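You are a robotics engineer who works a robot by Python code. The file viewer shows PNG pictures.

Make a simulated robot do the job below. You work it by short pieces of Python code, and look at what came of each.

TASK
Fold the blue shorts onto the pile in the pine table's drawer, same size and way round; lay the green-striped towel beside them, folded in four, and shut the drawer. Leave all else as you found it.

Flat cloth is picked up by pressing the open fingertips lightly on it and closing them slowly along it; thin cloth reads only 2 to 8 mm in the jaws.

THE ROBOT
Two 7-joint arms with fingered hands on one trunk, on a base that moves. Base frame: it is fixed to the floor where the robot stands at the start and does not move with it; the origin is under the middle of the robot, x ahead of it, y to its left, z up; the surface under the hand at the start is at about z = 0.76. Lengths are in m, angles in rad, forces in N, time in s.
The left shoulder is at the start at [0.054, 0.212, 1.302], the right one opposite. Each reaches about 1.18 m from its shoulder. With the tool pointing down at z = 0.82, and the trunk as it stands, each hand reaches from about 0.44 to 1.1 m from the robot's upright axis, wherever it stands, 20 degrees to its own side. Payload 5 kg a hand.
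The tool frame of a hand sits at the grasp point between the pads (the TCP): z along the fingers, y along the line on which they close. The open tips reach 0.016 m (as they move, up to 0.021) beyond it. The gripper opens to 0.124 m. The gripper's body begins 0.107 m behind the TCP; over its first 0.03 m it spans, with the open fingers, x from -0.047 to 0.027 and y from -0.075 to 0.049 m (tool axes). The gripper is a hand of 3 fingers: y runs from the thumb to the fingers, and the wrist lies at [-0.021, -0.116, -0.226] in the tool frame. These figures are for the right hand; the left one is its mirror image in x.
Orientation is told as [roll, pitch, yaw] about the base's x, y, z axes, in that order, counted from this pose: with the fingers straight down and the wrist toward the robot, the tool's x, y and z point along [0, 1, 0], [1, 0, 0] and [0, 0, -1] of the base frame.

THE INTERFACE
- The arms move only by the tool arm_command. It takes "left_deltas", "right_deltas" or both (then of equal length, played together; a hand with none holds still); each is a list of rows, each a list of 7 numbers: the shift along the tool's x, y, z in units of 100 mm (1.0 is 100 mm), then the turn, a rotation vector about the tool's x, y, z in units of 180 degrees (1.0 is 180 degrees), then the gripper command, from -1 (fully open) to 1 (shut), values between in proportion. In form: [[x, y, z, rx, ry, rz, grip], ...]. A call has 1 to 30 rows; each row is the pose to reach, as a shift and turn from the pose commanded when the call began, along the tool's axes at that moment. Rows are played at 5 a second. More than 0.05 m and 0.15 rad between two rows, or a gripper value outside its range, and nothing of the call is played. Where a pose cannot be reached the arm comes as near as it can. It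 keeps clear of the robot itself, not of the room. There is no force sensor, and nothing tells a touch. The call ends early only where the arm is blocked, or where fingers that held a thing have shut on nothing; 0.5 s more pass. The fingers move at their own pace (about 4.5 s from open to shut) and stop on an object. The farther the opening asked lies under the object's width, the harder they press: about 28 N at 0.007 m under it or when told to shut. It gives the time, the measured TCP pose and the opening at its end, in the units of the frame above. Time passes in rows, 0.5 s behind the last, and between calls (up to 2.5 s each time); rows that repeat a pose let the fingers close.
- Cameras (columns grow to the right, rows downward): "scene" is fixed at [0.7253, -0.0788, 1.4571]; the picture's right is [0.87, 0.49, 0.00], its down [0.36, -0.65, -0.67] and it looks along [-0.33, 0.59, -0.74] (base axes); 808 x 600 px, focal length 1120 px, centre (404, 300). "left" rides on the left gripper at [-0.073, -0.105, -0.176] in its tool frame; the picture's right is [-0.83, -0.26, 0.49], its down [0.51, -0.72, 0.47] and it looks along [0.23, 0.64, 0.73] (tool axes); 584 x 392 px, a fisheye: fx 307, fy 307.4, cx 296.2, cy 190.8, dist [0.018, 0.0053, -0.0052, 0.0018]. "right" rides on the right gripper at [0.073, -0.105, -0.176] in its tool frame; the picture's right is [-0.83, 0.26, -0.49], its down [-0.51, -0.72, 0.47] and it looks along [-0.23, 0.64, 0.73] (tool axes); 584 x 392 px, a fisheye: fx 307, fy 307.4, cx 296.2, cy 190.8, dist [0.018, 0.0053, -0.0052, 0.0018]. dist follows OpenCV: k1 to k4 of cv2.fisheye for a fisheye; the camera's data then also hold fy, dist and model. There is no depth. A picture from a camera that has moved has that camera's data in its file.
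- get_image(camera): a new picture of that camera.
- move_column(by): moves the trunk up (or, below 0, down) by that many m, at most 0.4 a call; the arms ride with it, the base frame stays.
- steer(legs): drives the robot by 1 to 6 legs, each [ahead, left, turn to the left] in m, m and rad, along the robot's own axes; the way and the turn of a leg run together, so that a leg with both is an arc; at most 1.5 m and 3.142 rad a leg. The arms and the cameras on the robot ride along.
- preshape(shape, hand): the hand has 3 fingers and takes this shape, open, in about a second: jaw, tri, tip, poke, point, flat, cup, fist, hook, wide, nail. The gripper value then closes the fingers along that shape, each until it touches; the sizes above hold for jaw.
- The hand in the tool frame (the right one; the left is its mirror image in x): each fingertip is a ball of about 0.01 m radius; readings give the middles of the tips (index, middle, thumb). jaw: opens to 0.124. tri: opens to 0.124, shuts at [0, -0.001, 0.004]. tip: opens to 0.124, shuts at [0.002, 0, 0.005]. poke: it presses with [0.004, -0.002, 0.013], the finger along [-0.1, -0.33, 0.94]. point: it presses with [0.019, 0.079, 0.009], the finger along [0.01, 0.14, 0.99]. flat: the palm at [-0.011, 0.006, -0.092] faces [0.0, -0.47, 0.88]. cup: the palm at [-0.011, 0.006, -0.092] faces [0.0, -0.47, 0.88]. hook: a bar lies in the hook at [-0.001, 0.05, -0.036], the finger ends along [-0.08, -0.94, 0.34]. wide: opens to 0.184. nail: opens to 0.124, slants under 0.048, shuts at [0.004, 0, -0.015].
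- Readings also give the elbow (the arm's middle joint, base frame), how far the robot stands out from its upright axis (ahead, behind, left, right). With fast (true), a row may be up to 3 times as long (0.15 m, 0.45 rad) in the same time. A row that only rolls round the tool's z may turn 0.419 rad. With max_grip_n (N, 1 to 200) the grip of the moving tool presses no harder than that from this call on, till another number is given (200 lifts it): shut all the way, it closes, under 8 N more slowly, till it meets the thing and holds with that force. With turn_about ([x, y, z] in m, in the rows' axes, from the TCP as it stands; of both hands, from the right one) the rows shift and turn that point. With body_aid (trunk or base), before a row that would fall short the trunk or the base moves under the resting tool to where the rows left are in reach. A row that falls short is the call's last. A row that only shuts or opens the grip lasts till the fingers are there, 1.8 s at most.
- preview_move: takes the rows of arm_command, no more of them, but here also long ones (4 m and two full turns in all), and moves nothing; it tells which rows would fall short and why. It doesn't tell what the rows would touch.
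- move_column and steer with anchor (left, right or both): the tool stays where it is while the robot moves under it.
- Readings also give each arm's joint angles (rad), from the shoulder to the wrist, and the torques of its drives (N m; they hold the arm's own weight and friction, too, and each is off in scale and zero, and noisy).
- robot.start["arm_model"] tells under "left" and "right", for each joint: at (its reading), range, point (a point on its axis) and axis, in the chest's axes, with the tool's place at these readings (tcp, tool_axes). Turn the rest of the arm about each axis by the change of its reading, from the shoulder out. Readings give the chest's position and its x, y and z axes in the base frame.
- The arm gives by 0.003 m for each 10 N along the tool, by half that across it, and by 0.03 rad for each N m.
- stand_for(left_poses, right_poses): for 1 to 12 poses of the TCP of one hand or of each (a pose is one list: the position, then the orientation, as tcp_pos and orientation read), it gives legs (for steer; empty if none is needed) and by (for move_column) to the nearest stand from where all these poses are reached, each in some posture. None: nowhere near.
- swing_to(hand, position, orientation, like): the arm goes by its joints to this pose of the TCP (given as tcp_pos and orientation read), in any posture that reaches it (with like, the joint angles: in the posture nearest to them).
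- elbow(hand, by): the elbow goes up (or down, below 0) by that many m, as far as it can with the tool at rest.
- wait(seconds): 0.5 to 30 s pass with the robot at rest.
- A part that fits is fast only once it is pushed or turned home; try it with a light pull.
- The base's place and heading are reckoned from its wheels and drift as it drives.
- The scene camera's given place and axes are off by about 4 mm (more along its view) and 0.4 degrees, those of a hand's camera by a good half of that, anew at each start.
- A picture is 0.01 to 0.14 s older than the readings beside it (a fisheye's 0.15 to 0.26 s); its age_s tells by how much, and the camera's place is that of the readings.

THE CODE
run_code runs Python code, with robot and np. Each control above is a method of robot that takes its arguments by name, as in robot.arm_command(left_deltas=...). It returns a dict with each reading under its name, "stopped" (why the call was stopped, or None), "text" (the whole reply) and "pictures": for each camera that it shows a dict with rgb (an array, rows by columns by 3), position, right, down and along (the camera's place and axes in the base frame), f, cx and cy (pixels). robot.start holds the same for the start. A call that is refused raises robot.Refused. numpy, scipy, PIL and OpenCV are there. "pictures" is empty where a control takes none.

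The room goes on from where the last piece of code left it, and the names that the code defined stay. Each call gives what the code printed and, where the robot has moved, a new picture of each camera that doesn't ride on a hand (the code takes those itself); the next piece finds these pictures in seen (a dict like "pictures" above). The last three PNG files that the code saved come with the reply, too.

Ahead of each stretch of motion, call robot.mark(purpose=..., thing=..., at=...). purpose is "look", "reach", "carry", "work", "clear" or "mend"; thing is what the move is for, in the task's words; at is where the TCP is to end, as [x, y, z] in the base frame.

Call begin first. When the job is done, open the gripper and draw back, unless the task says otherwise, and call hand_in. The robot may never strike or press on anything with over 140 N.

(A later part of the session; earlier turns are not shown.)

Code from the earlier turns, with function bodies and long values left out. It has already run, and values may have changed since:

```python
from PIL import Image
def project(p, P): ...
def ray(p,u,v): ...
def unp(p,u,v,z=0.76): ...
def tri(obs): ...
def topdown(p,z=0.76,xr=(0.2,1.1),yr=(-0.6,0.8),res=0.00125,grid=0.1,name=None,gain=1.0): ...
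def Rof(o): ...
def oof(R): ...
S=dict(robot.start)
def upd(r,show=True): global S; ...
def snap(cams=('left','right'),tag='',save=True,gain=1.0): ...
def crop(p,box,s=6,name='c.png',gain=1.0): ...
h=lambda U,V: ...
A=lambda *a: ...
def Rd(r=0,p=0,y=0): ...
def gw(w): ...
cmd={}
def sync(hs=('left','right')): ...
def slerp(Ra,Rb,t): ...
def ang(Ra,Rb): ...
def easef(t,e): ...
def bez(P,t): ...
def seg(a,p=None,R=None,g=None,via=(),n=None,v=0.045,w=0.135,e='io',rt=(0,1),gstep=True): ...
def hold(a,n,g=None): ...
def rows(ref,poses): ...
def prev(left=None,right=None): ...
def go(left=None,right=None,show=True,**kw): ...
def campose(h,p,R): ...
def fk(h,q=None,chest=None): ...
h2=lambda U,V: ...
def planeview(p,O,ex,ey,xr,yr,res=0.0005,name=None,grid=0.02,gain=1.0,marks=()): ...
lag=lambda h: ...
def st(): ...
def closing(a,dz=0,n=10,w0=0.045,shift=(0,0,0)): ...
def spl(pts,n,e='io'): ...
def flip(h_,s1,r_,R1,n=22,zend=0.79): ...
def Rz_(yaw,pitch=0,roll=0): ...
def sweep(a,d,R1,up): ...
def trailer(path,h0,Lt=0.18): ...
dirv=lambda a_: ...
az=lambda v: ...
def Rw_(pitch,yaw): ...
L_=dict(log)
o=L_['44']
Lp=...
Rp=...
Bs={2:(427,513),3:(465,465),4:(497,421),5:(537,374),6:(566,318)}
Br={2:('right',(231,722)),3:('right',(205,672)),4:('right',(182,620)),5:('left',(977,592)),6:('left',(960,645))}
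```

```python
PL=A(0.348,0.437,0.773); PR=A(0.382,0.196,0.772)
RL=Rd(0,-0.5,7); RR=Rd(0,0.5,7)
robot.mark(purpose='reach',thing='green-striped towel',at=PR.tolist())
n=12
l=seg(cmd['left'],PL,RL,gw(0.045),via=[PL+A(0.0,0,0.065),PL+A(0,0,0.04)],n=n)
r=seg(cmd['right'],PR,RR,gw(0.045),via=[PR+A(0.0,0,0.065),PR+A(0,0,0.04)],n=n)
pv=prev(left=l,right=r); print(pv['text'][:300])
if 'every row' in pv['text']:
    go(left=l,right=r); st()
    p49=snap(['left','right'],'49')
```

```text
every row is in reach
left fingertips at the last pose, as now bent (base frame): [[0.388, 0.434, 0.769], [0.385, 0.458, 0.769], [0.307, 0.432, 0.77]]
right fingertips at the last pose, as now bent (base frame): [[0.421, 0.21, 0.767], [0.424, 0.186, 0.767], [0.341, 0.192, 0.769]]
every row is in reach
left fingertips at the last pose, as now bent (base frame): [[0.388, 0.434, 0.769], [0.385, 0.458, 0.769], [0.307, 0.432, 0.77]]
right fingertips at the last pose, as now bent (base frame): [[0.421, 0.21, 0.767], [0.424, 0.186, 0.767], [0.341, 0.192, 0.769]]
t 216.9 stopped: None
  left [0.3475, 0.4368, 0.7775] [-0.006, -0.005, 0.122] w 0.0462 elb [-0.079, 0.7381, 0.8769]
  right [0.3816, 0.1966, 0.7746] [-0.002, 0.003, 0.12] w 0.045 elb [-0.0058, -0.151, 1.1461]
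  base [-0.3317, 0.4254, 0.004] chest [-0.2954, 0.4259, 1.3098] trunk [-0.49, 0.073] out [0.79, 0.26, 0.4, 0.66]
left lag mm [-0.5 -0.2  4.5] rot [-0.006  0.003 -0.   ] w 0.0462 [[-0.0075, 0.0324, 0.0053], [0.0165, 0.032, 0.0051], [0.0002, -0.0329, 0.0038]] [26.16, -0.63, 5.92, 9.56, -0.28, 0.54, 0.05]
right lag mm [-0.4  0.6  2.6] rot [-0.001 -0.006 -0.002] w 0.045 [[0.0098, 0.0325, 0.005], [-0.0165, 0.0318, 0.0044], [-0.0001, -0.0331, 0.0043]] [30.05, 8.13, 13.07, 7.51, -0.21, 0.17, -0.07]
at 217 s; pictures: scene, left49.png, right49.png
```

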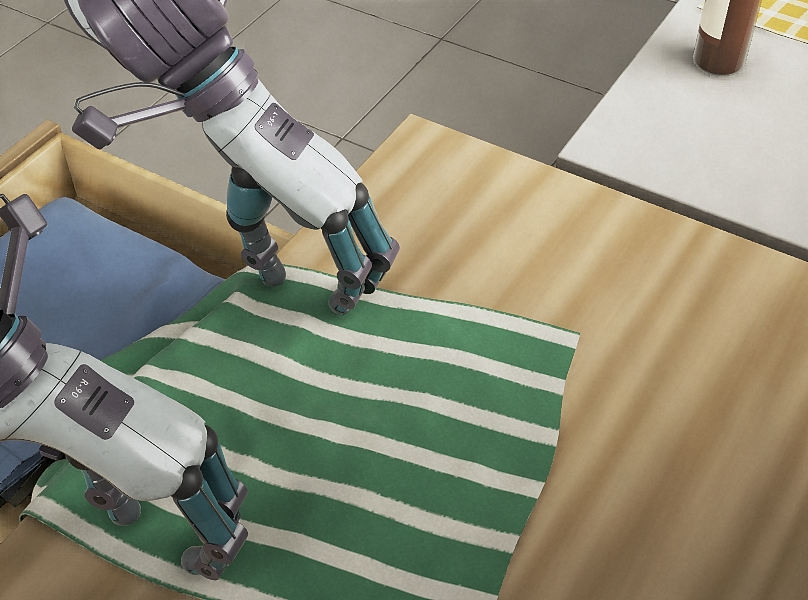

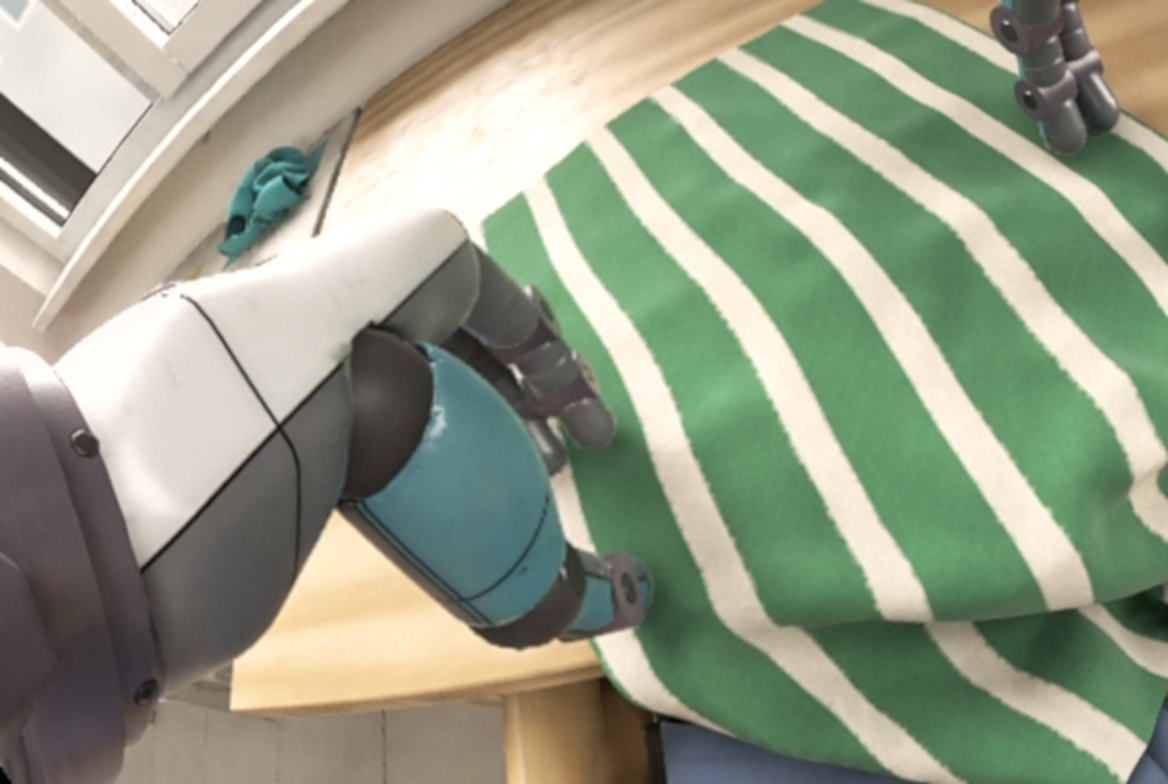

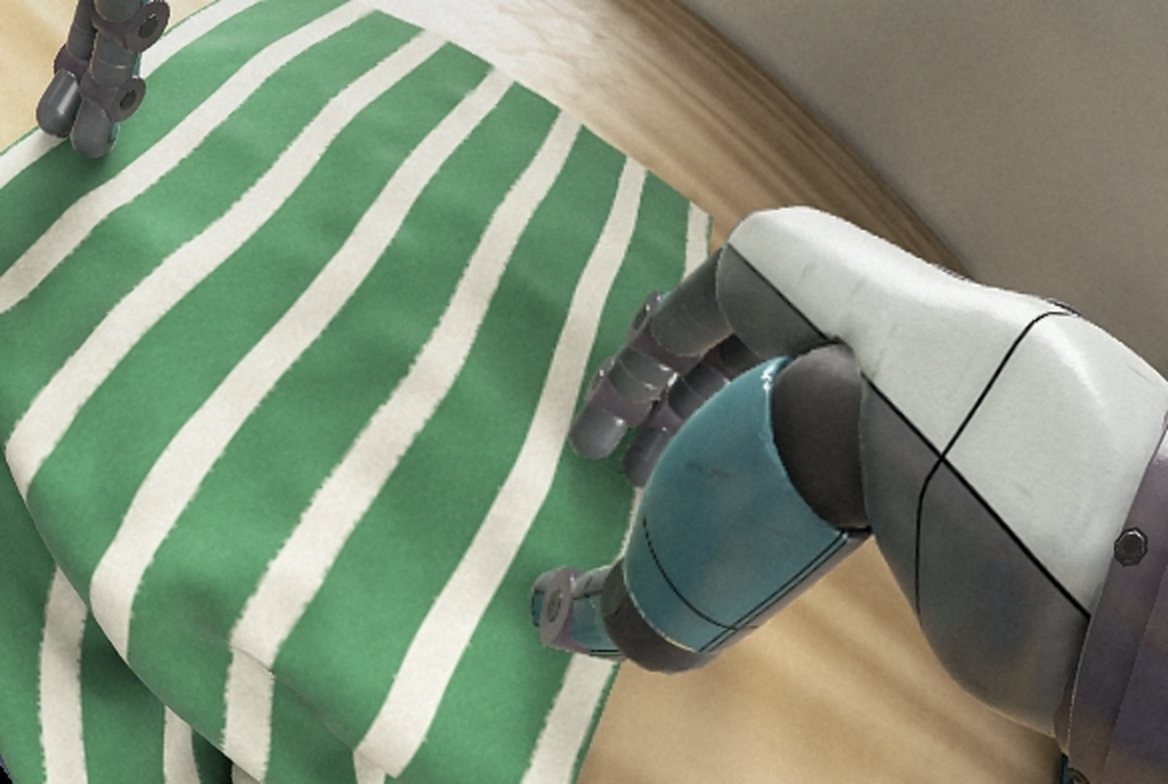

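```python
robot.mark(purpose='work',thing='green-striped towel',at=(PR+0.02*dirv(7)+A(0,0,0.06)).tolist())
sh=0.02*dirv(7)
l=closing(cmd['left'],0.0,10,0.045,sh); r=closing(cmd['right'],-0.001,10,0.045,sh)
go(left=l,right=r); st()
wl,wr=S['left_gripper_width'],S['right_gripper_width']
if wl>0.0005 and wr>0.0005:
    l=seg(cmd['left'],cmd['left'][0]+A(0,0,0.06),n=6); r=seg(cmd['right'],cmd['right'][0]+A(0,0,0.062),n=6)
    go(left=l,right=r); st()
p50=snap(['left','right'],'50')
```

```text
t 220.0 stopped: None
  left [0.3673, 0.4392, 0.776] [-0.005, -0.013, 0.121] w 0.0038 elb [-0.066, 0.7371, 0.8821]
  right [0.4015, 0.1991, 0.7741] [-0.002, 0.002, 0.12] w 0.005 elb [0.0039, -0.1418, 1.1431]
  base [-0.3316, 0.4254, 0.004] chest [-0.295, 0.4258, 1.3095] trunk [-0.49, 0.073] out [0.8, 0.26, 0.4, 0.65]
left lag mm [-0.6 -0.2  3. ] rot [-0.004 -0.005 -0.001] w 0.0038 [[-0.0076, 0.0084, 0.0028], [0.0145, 0.0047, 0.0017], [0.0013, -0.0013, -0.0014]] [28.91, -0.53, 7.62, 11.96, -0.75, 0.55, 0.11]
right lag mm [-0.4  0.7  3.1] rot [-0.001 -0.007 -0.002] w 0.005 [[0.0094, 0.0108, 0.0041], [-0.0156, 0.007, 0.002], [0.0011, -0.0038, -0.0004]] [31.05, 7.65, 13.32, 6.04, -0.43, -0.02, -0.15]
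t 221.7 stopped: stopped in row 6 (left hand): the held thing left the tool; the commanded pose is now the measured one
  left [0.3678, 0.4404, 0.8277] [-0.003, -0.009, 0.122] w 0.0 elb [-0.0492, 0.733, 0.89]
  right [0.4021, 0.1991, 0.8279] [0.002, 0.012, 0.121] w 0.0011 elb [0.004, -0.1531, 1.1691]
  base [-0.3316, 0.4254, 0.004] chest [-0.2934, 0.4257, 1.3092] trunk [-0.49, 0.073] out [0.8, 0.26, 0.39, 0.66]
STOPPED stopped in row 6 (left hand): the held thing left the tool; the commanded pose is now the measured one
left lag mm [0. 0. 0.] rot [0. 0. 0.] w 0.0 [[-0.0095, 0.0088, 0.005], [0.0162, 0.0055, 0.0039], [0.0002, -0.0073, 0.003]] [33.84, -3.28, 8.56, 12.0, -0.73, 1.03, 0.06]
right lag mm [0. 0. 0.] rot [0. 0. 0.] w 0.0011 [[0.0058, 0.0099, 0.0048], [-0.0146, 0.0082, 0.0027], [-0.0013, -0.0038, 0.0007]] [33.82, 6.37, 16.42, 5.86, -0.77, 0.41, -0.07]
at 223 s; pictures: scene, left50.png, right50.png
```

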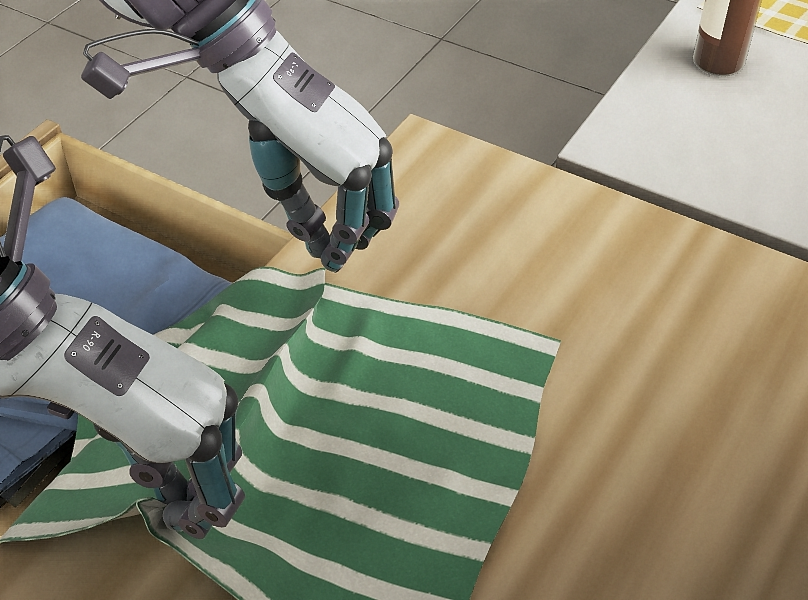

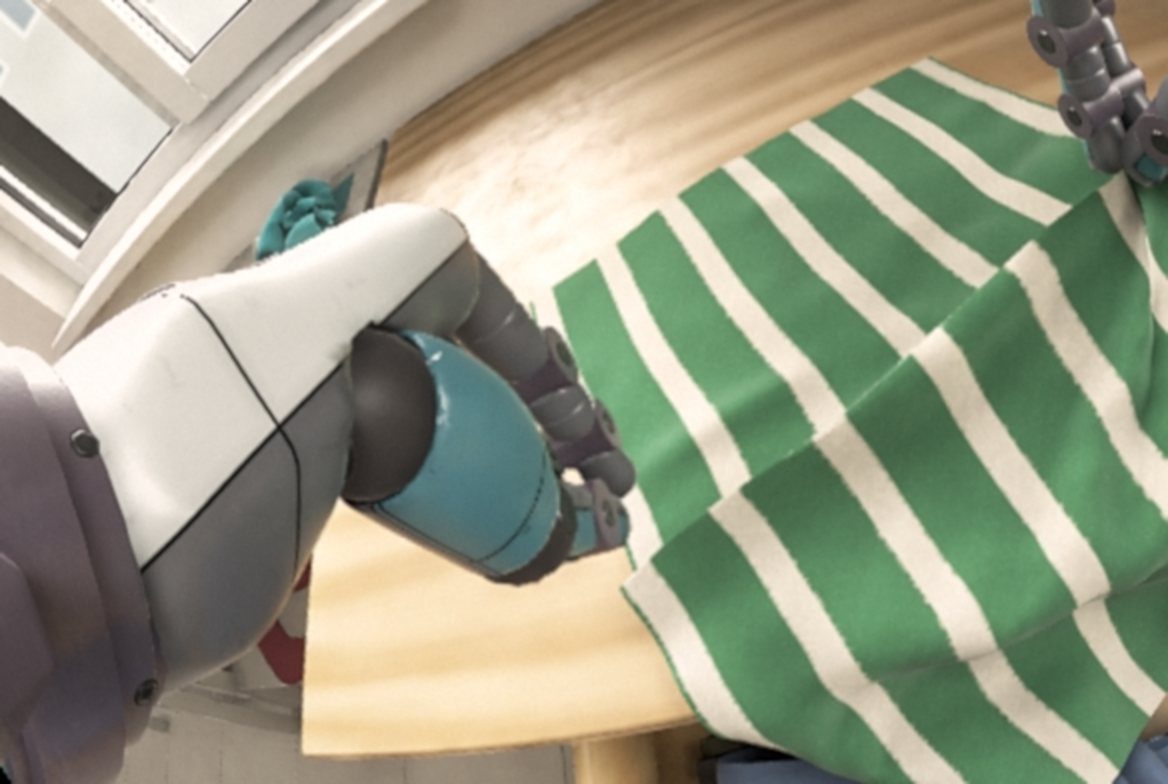

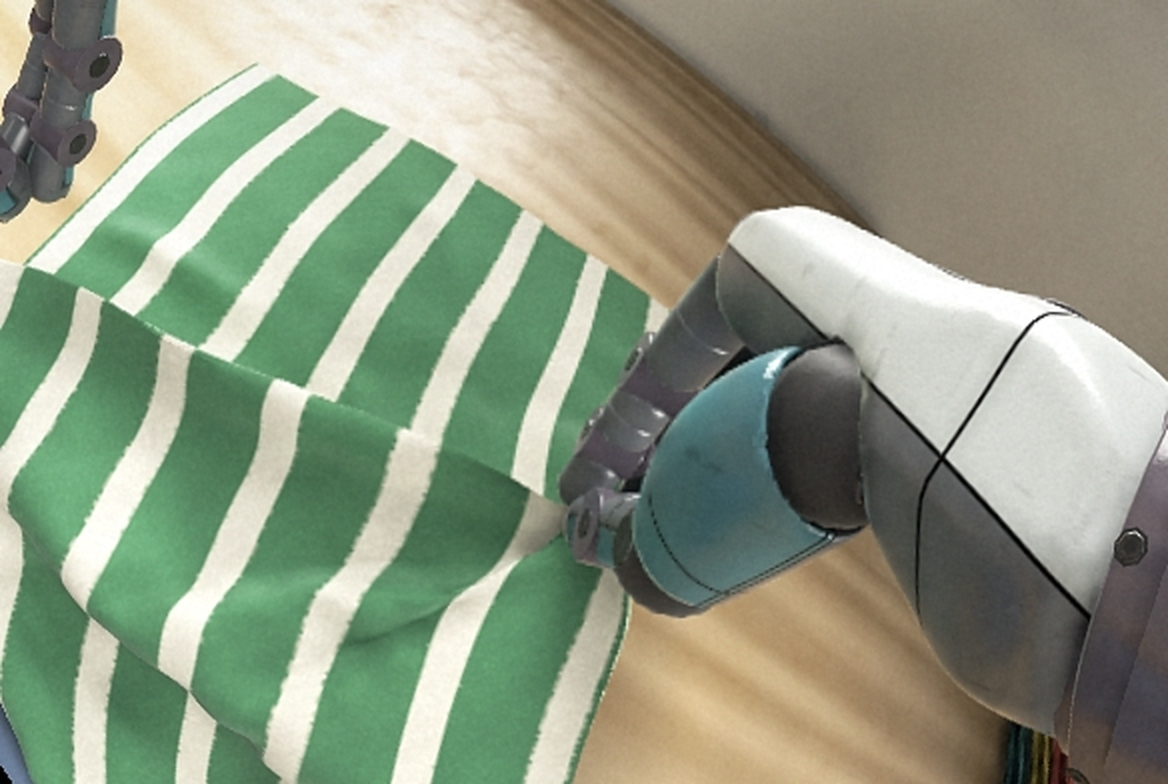

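```python
sc=seen['scene']
crop(sc,(90,420,290,600),5,'c1.png',1.3)
crop(sc,(220,200,400,400),5,'c2.png',1.0)
pts={'s7':((635,580),(15,263)),'s6':((724,507),(88,292)),'s5':((830,428),(177,341)),'s4':((920,344),(290,385)),'s3':((1020,256),(420,435)),'s2':((1112,182),(545,497))}
for k,(a,b) in pts.items(): print(k,tri([(p50['left'],*h2(*a)),(p50['right'],*h2(*b))]))
print('c3',unp(p50['right'],*h2(256,64),0.762),unp(sc,560,342,0.762))
print('c4',unp(p50['left'],*h2(929,57),0.762))
print('far s6',unp(p50['left'],*h2(607,252),0.762))
print(tri([(p50['left'],*h2(623,588)),(sc,325,269)]))
topdown(p50['left'],0.762,(0.25,0.65),(0.1,0.6),0.0006,0.05,'td.png');
```

```text
s7 (array([0.352, 0.446, 0.786]), [0.000254611991043466, 0.00025461199104347024])
s6 (array([0.362, 0.4  , 0.799]), [0.00047272623895042946, 0.00047272623895047277])
s5 (array([0.369, 0.354, 0.809]), [0.00119935042958609, 0.0011993504295859222])
s4 (array([0.383, 0.312, 0.81 ]), [0.001364000048057774, 0.0013640000480576332])
s3 (array([0.392, 0.264, 0.82 ]), [0.0004943389053119417, 0.000494338905311836])
s2 (array([0.394, 0.219, 0.832]), [0.0006812085711091887, 0.0006812085711091421])
c3 [0.552 0.496 0.762] [0.551 0.493 0.762]
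c4 [0.599 0.182 0.762]
far s6 [0.566 0.431 0.762]
(array([0.352, 0.454, 0.782]), [0.00017330799777282523, 0.0001733079977726735])
at 223 s; pictures: c1.png, c2.png, td.png
```

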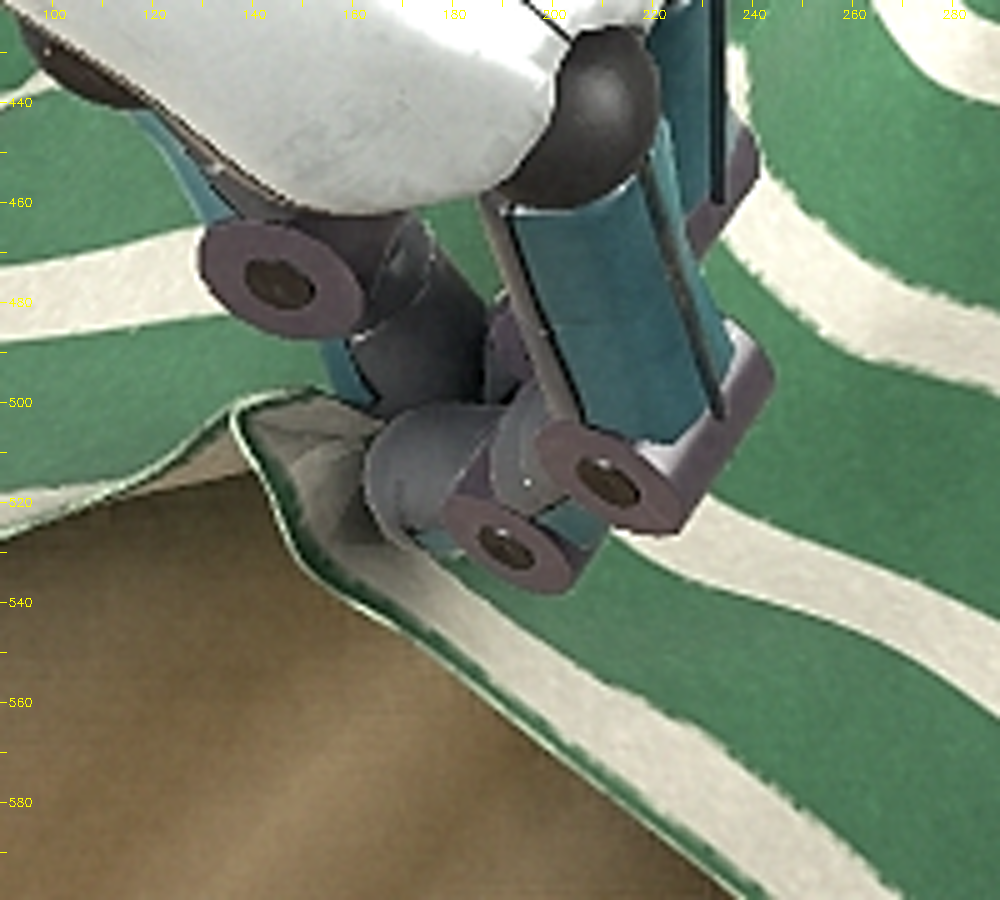

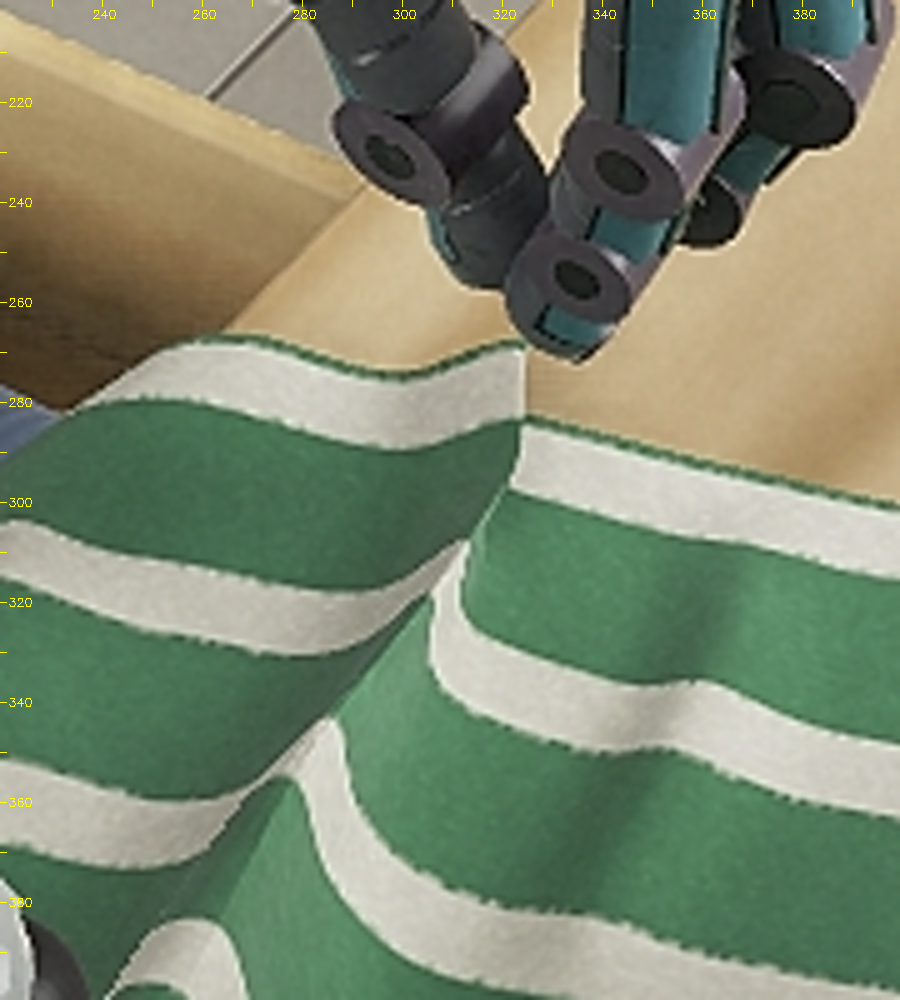

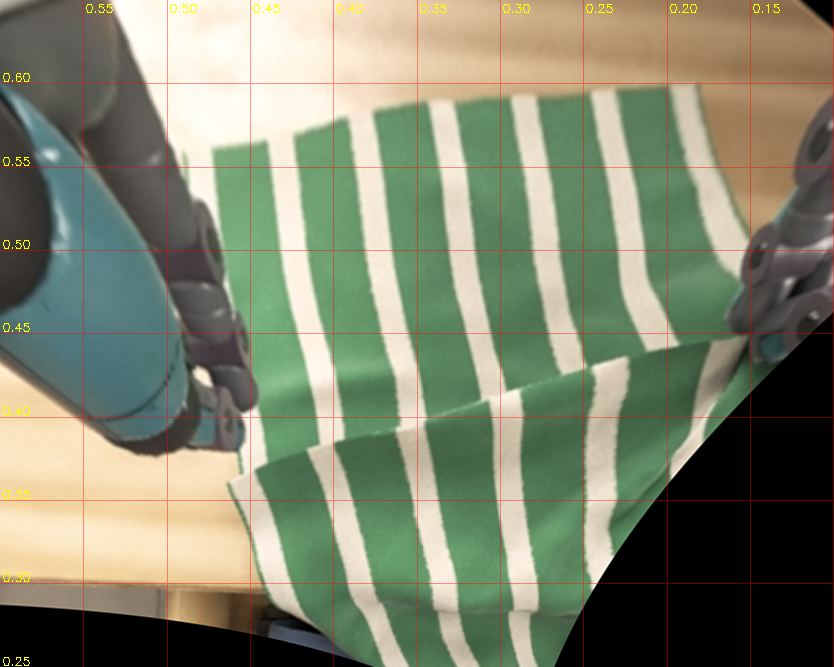

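```python
print(cmd['left'][2],cmd['right'][2])
PL=A(0.350,0.421,0.774); PR=A(0.397,0.196,0.772)
RL=Rd(0,-0.5,10); RR=Rd(0,0.5,10)
robot.mark(purpose='mend',thing='green-striped towel',at=PL.tolist())
a=cmd['left']; b=cmd['right']
l=seg(a,A(0.353,0.423,0.824),RL,gw(0.052),n=9); l+=seg(l[-1],PL,n=7)
r=hold(b,2,1.0)+seg(b,A(0.399,0.197,0.812),RR,gw(0.054),n=7); r+=seg(r[-1],PR,n=7)
go(left=l,right=r); st()
p51=snap(['left','right'],'51')
```

```text
1.0 1.0
t 226.4 stopped: None
  left [0.3498, 0.4208, 0.7775] [-0.003, -0.007, 0.173] w 0.0525 elb [-0.073, 0.718, 0.875]
  right [0.3967, 0.1963, 0.7748] [0.002, 0.005, 0.169] w 0.0542 elb [-0.001, -0.147, 1.145]
  base [-0.3316, 0.4254, 0.004] chest [-0.2952, 0.4259, 1.3098] trunk [-0.49, 0.073] out [0.81, 0.26, 0.38, 0.66]
left lag mm [-0.2 -0.2  3.5] rot [-0.003  0.001 -0.002] w 0.0525 [[-0.009, 0.0354, 0.0053], [0.0162, 0.0358, 0.004], [0.0015, -0.0362, 0.0033]] [25.69, -2.15, 5.08, 11.11, 0.11, 0.38, -0.01]
right lag mm [-0.3  0.3  2.8] rot [ 0.003 -0.003 -0.006] w 0.0542 [[0.0073, 0.0373, 0.0054], [-0.0149, 0.0372, 0.0046], [0.0003, -0.0383, 0.0029]] [29.51, 8.23, 13.88, 7.73, -0.21, 0.16, -0.03]
at 226 s; pictures: scene, left51.png, right51.png
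```

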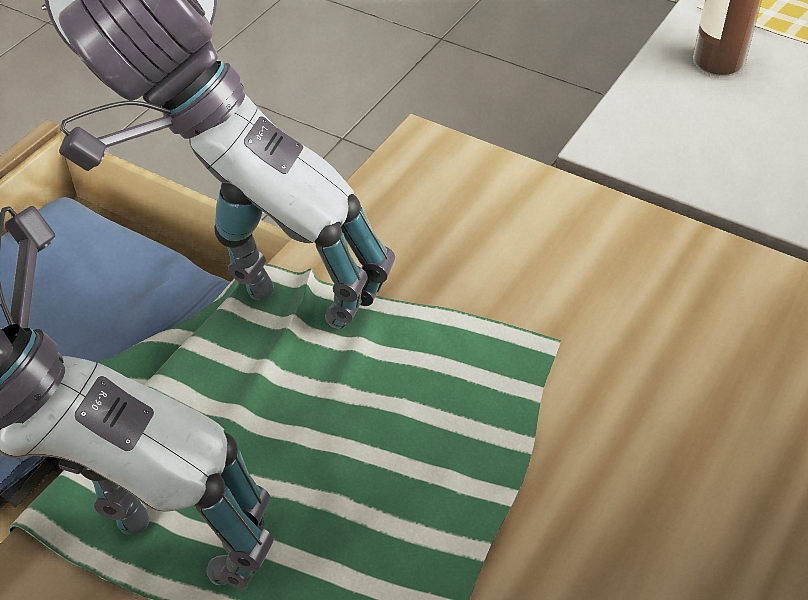

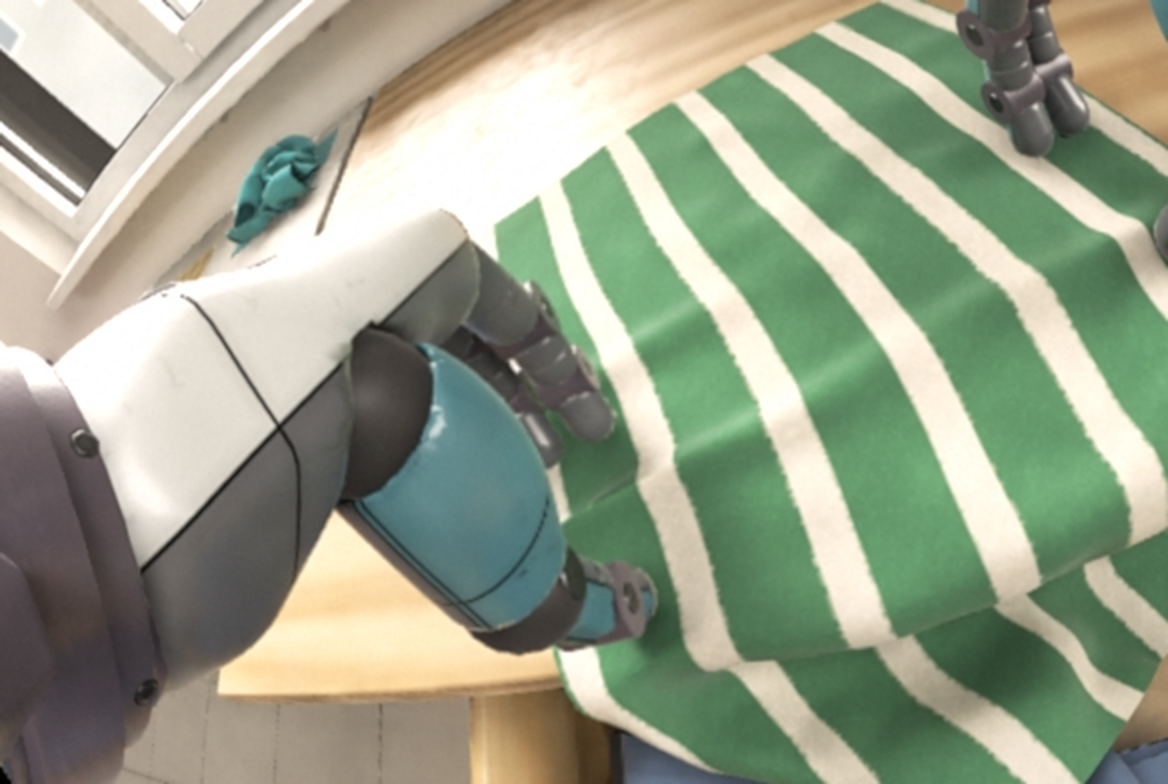

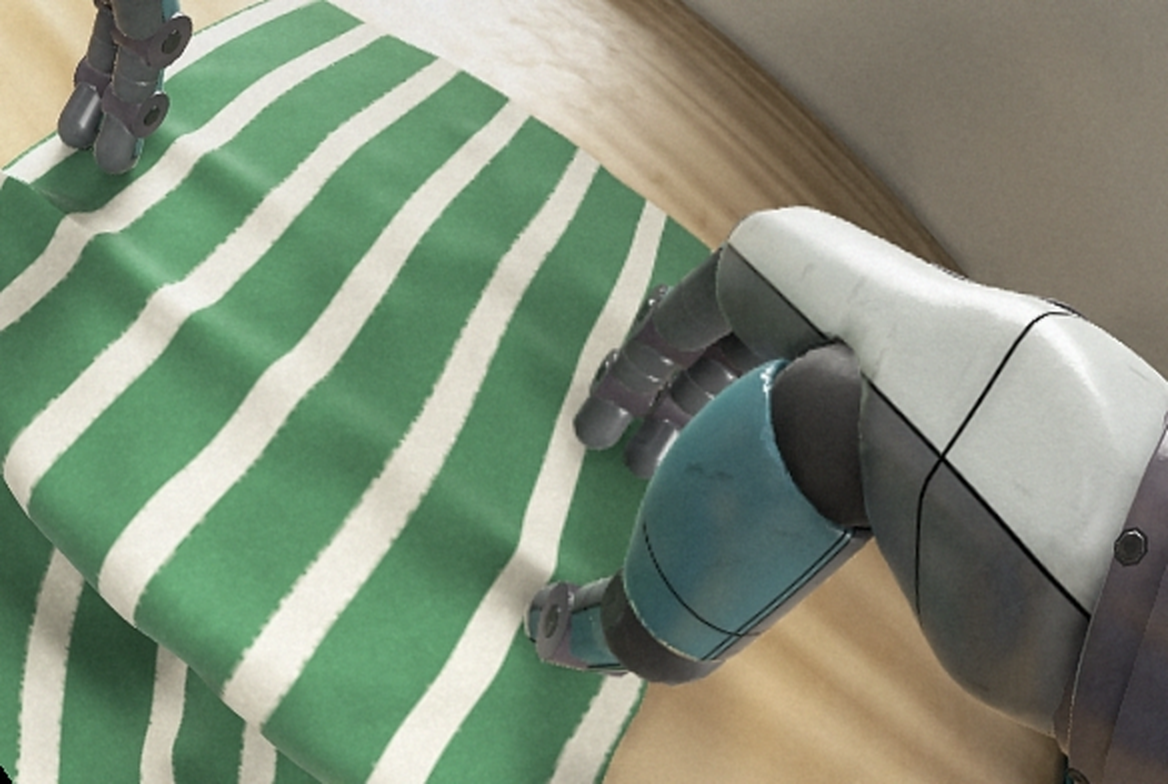

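```python
def tips(h):
    R=Rof(A(*S[h+'_orientation'])); return A(*S[h+'_tcp_pos'])+np.array(S[h+'_fingertips'])@R.T
print(tips('left'),tips('right'))
a=topdown(p51['left'],0.763,(0.25,0.65),(0.1,0.55),0.0007,0.05)
b=topdown(p51['right'],0.762,(0.25,0.65),(0.1,0.55),0.0007,0.05)
Image.fromarray(np.hstack([a,b])).save('td.png')
topdown(seen['scene'],0.762,(0.15,0.65),(0.1,0.55),0.0007,0.05,'tds.png')
print('L far',unp(p51['left'],*h2(497,227),0.763),unp(p51['left'],*h2(540,197),0.763))
print('R far',unp(p51['right'],*h2(666,216),0.762),unp(p51['right'],*h2(712,250),0.762))
```

```text
[[0.386 0.418 0.772]
 [0.382 0.443 0.774]
 [0.314 0.416 0.774]] [[0.432 0.21  0.769]
 [0.436 0.188 0.77 ]
 [0.359 0.19  0.772]]
L far [0.555 0.469 0.763] [0.56  0.438 0.763]
R far [0.591 0.236 0.762] [0.595 0.203 0.762]
at 226 s; pictures: td.png, tds.png
```

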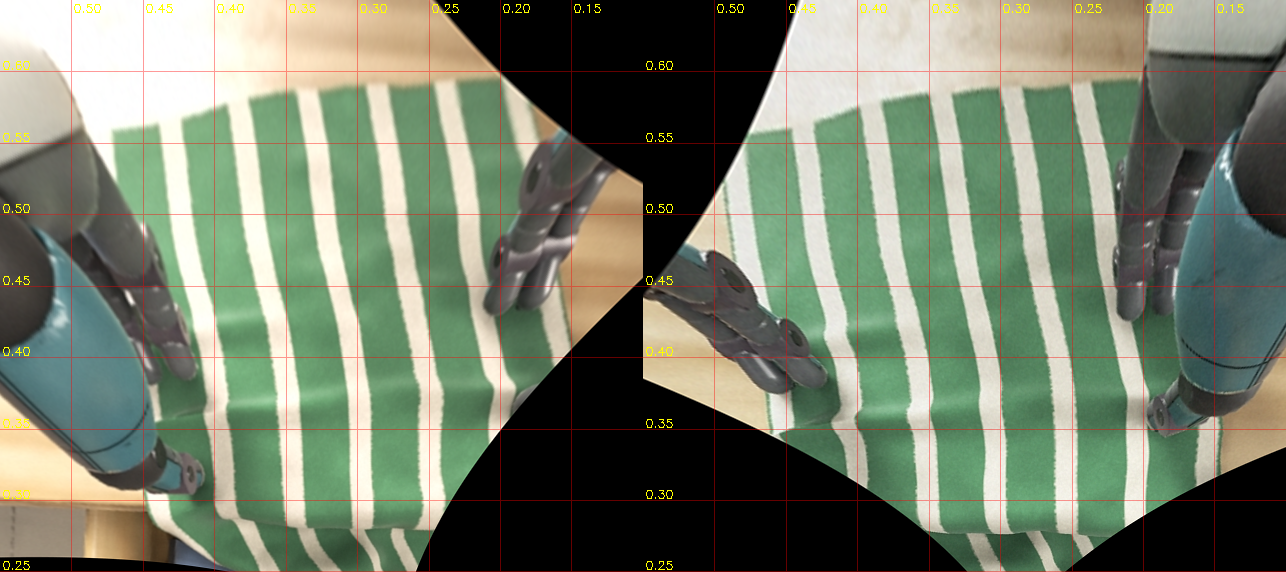

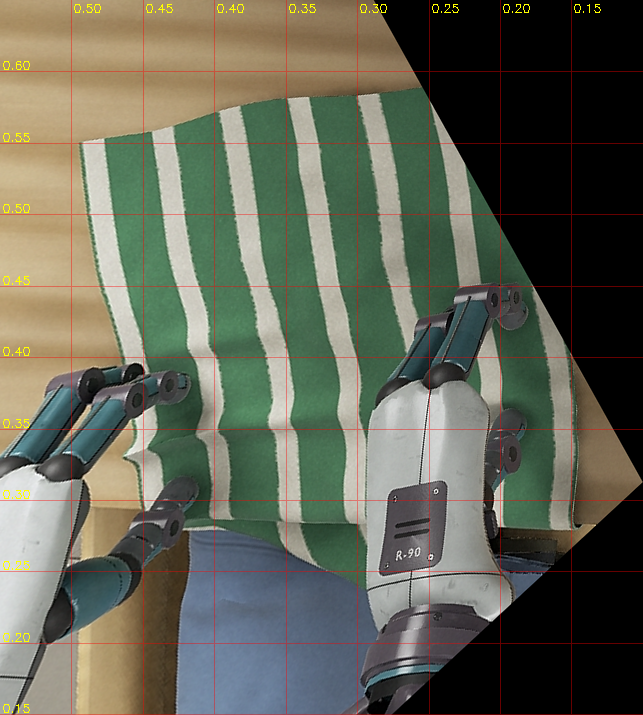

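```python
d=dirv(7)
a=cmd['left']; b=cmd['right']
l=seg(a,a[0]+0.042*d,n=6); r=seg(b,b[0]+0.042*d,n=6)
PL=l[-1][0]-0.0245*d+A(0,-0.003,0); PR=r[-1][0]-0.0405*d+A(0,0.0,0)
RL=Rd(0,-0.5,7); RR=Rd(0,0.5,6)
robot.mark(purpose='mend',thing='green-striped towel',at=PL.tolist())
def hop(a,P,R,w,h=0.016):
    up=seg(a,a[0]+A(0,0,h),n=2,e='lin')
    mid=seg(up[-1],P+A(0,0,h),R,gw(w),n=4)
    return up+mid+seg(mid[-1],P,n=3,e='o')
l+=hop(l[-1],PL,RL,0.072); r+=hop(r[-1],PR,RR,0.076)
go(left=l,right=r); st()
p52=snap(['left','right'],'52',save=False)
print(tips('left'),tips('right'))
a=topdown(p52['left'],0.763,(0.25,0.67),(0.1,0.55),0.0007,0.05)
b=topdown(p52['right'],0.762,(0.25,0.67),(0.1,0.55),0.0007,0.05)
Image.fromarray(np.hstack([a,b])).save('td.png')
```

```text
t 229.9 stopped: None
  left [0.3674, 0.4196, 0.7776] [-0.004, -0.009, 0.12] w 0.0702 elb [-0.0609, 0.72, 0.8811]
  right [0.3989, 0.1959, 0.7746] [0.0, 0.002, 0.108] w 0.0734 elb [0.0002, -0.1441, 1.1411]
  base [-0.3316, 0.4254, 0.004] chest [-0.2949, 0.4259, 1.3095] trunk [-0.49, 0.073] out [0.82, 0.26, 0.38, 0.65]
left lag mm [ 0.  -0.5  3.6] rot [-0.004 -0.001 -0.002] w 0.0702 [[-0.0087, 0.0462, 0.0054], [0.0161, 0.046, 0.005], [0.0002, -0.0474, 0.0037]] [28.32, -3.01, 6.55, 10.65, -0.18, 0.53, 0.29]
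right lag mm [ 0.4 -0.3  2.6] rot [ 0.001 -0.007  0.003] w 0.0734 [[0.0085, 0.0481, 0.0052], [-0.0151, 0.0476, 0.0046], [0.0, -0.0485, 0.0031]] [30.0, 8.56, 14.16, 6.95, -0.34, 0.09, 0.03]
[[0.414 0.416 0.773]
 [0.411 0.441 0.773]
 [0.32  0.414 0.773]] [[0.446 0.21  0.769]
 [0.448 0.186 0.77 ]
 [0.351 0.191 0.772]]
at 230 s; pictures: scene, td.png
```

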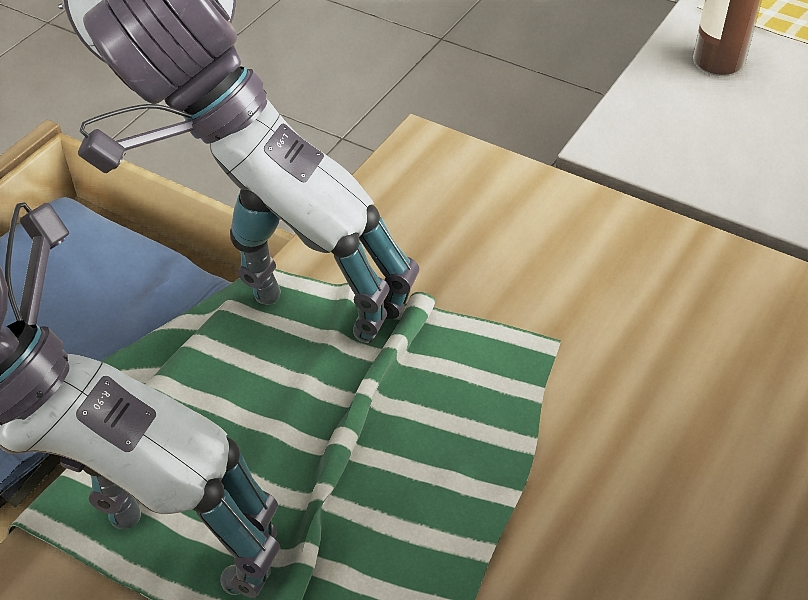

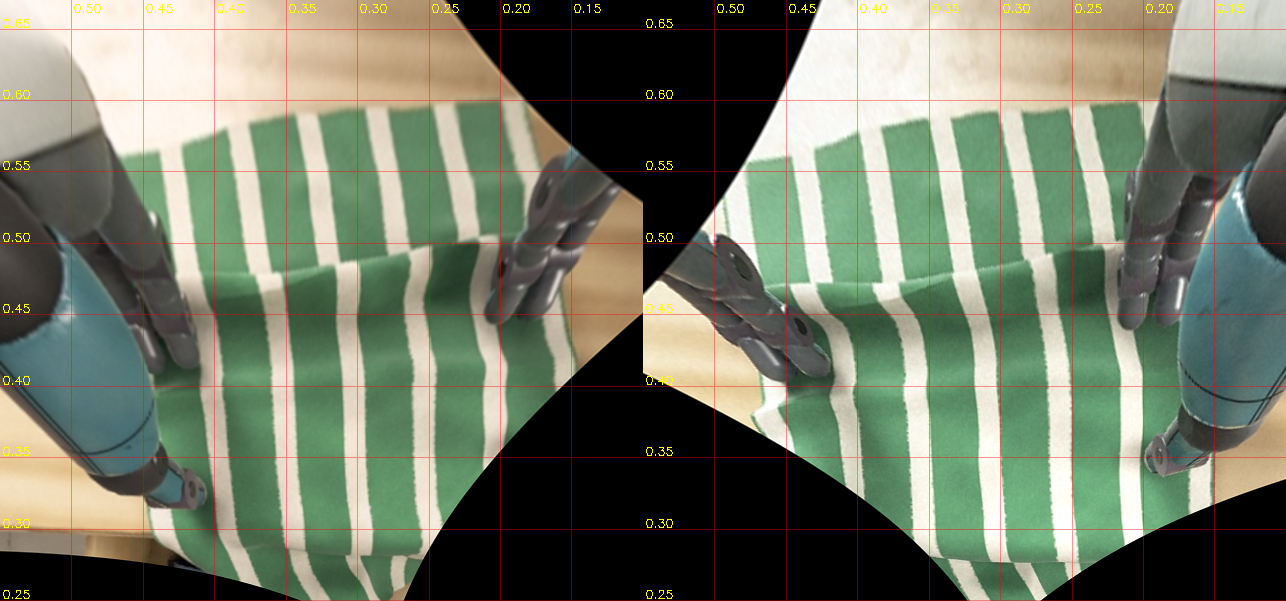

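```python
robot.mark(purpose='work',thing='green-striped towel',at=(PR+0.032*d+A(0,0,0.07)).tolist())
l=closing(cmd['left'],0.0,15,0.072,0.031*dirv(7)); r=closing(cmd['right'],-0.0005,15,0.076,0.032*dirv(6))
go(left=l,right=r); st()
wl,wr=S['left_gripper_width'],S['right_gripper_width']
if wl>0.0005 and wr>0.0005:
    l=seg(cmd['left'],cmd['left'][0]+A(-0.005,-0.002,0.07),n=7); r=seg(cmd['right'],cmd['right'][0]+A(-0.01,0.001,0.072),n=7)
    go(left=l,right=r); st()
p53=snap(['left','right'],'53')
```

```text
t 234.0 stopped: None
  left [0.3979, 0.4239, 0.7767] [-0.005, -0.014, 0.122] w 0.0056 elb [-0.045, 0.7138, 0.889]
  right [0.4299, 0.2005, 0.7747] [0.003, 0.003, 0.11] w 0.0042 elb [0.0191, -0.128, 1.1418]
  base [-0.3316, 0.4254, 0.004] chest [-0.2953, 0.426, 1.31] trunk [-0.49, 0.073] out [0.82, 0.26, 0.38, 0.64]
left lag mm [-0.2 -0.   2.7] rot [-0.004 -0.006 -0.   ] w 0.0056 [[-0.0104, 0.0119, 0.0037], [0.0142, 0.0087, 0.003], [-0.0012, -0.0038, -0.0002]] [30.16, -3.53, 6.22, 10.87, -0.15, 0.98, 0.13]
right lag mm [-0.4  1.   3.2] rot [ 0.004 -0.005  0.005] w 0.0042 [[0.0081, 0.0132, 0.0051], [-0.0151, 0.0082, 0.0032], [0.0015, -0.0039, 0.0011]] [32.43, 8.17, 13.92, 5.33, -0.48, 0.11, -0.09]
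t 235.9 stopped: None
  left [0.3931, 0.4217, 0.8444] [-0.002, -0.01, 0.12] w 0.0035 elb [-0.0229, 0.7119, 0.9]
  right [0.4203, 0.1999, 0.8444] [0.0, 0.007, 0.108] w 0.003 elb [0.0129, -0.148, 1.173]
  base [-0.3316, 0.4254, 0.004] chest [-0.2936, 0.4255, 1.3084] trunk [-0.49, 0.073] out [0.81, 0.26, 0.37, 0.66]
left lag mm [-0.  -0.2  0.4] rot [-0.002 -0.002 -0.002] w 0.0035 [[-0.0109, 0.0121, 0.0044], [0.0152, 0.0083, 0.0028], [-0.0024, -0.0047, 0.0017]] [35.82, -4.17, 8.1, 13.12, -0.9, 1.11, -0.06]
right lag mm [-0.  -0.6  0.9] rot [ 0.    -0.002  0.003] w 0.003 [[0.0081, 0.0132, 0.0051], [-0.0162, 0.0081, 0.0029], [0.0015, -0.0039, 0.0011]] [35.0, 7.15, 17.53, 6.09, -0.74, 0.63, -0.09]
at 236 s; pictures: scene, left53.png, right53.png
```

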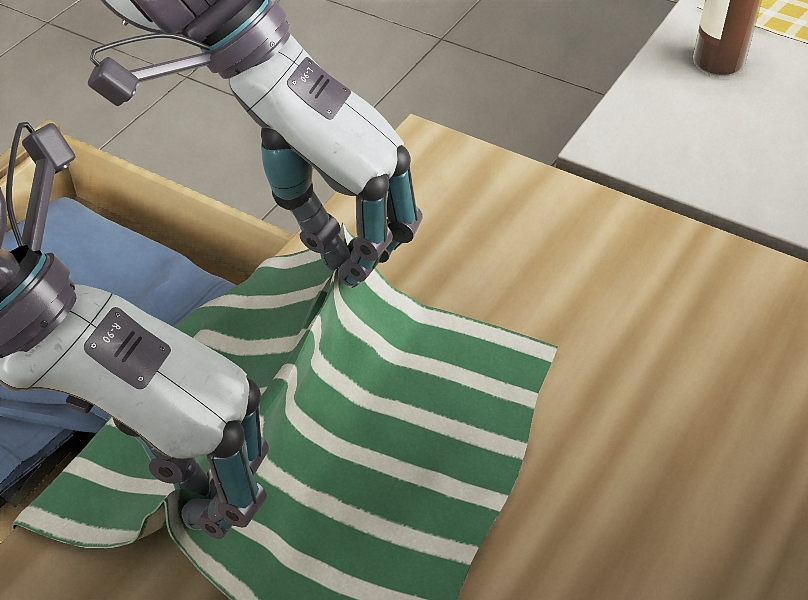

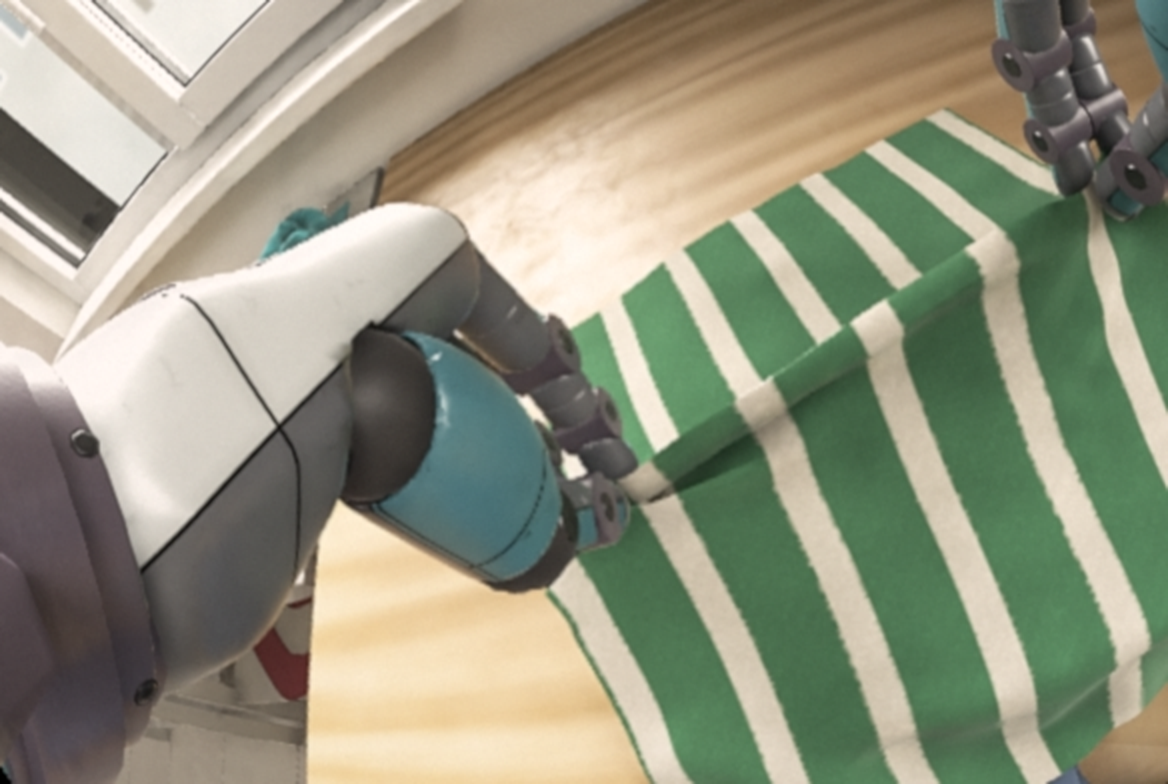

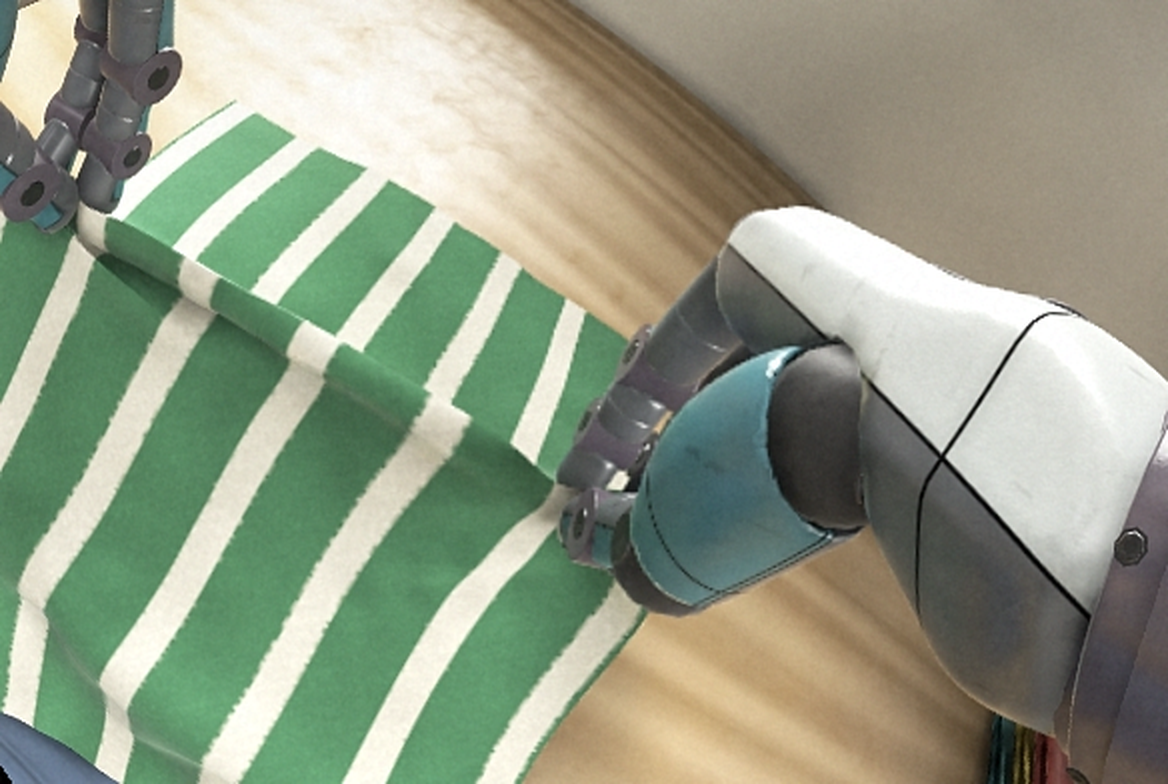

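```python
a=cmd['left']; b=cmd['right']
sp=np.linalg.norm((a[0]-b[0])[:2]); c0=(a[0]+b[0])/2; print(sp,c0)
def pair(C,yaw,sp,dl=(0,-0.5),dr=(0,0.5),g=1.0,pitch=0):
    s=dirv(yaw+90)*sp/2
    return (C+s,Rw_(pitch+dl[1],yaw),g),(C-s,Rw_(pitch+dr[1],yaw),g)
C1=A(0.262,0.33,1.0)
robot.mark(purpose='work',thing='green-striped towel',at=(C1-A(0,sp/2,0)).tolist())
n=14; l=[];r=[]
for i in range(1,n+1):
    f=easef(i/n,'io'); C=bez([c0,A(0.39,0.315,0.98),A(0.33,0.325,1.02),C1],f)
    x,y=pair(C,7*(1-f),sp); l.append(x); r.append(y)
pv=prev(left=l,right=r)
if 'every row' in pv['text']:
    go(left=l,right=r); st()
    p54=snap(['left','right'],'54')
```

```text
0.2230445967586269 [0.407 0.311 0.844]
every row is in reach
left fingertips at the last pose, as now bent (base frame): [[0.274, 0.43, 0.995], [0.27, 0.456, 0.997], [0.258, 0.439, 0.999]]
right fingertips at the last pose, as now bent (base frame): [[0.275, 0.227, 0.995], [0.27, 0.203, 0.997], [0.258, 0.22, 1.0]]
t 239.9 stopped: None
  left [0.262, 0.4411, 1.0004] [-0.004, -0.007, 0.005] w 0.0035 elb [-0.014, 0.7321, 0.9112]
  right [0.2624, 0.2183, 1.0003] [-0.003, 0.009, -0.002] w 0.003 elb [-0.044, -0.2008, 1.2361]
  base [-0.3316, 0.4254, 0.004] chest [-0.2934, 0.4258, 1.3091] trunk [-0.49, 0.073] out [0.66, 0.26, 0.4, 0.7]
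left lag mm [ 0.  -0.4  0.4] rot [-0.004  0.002  0.005] w 0.0035 [[-0.0118, 0.0108, 0.0053], [0.0152, 0.0083, 0.0028], [-0.0024, -0.0047, 0.0017]] [32.44, -2.31, 7.23, 9.01, -0.58, 1.21, 0.07]
right lag mm [ 0.4 -0.2  0.3] rot [-0.003  0.    -0.002] w 0.003 [[0.0081, 0.0132, 0.0051], [-0.0162, 0.0081, 0.0029], [0.0015, -0.0039, 0.0011]] [26.67, 4.81, 14.99, 4.27, -1.36, 0.2, 0.18]
at 241 s; pictures: scene, left54.png, right54.png
```

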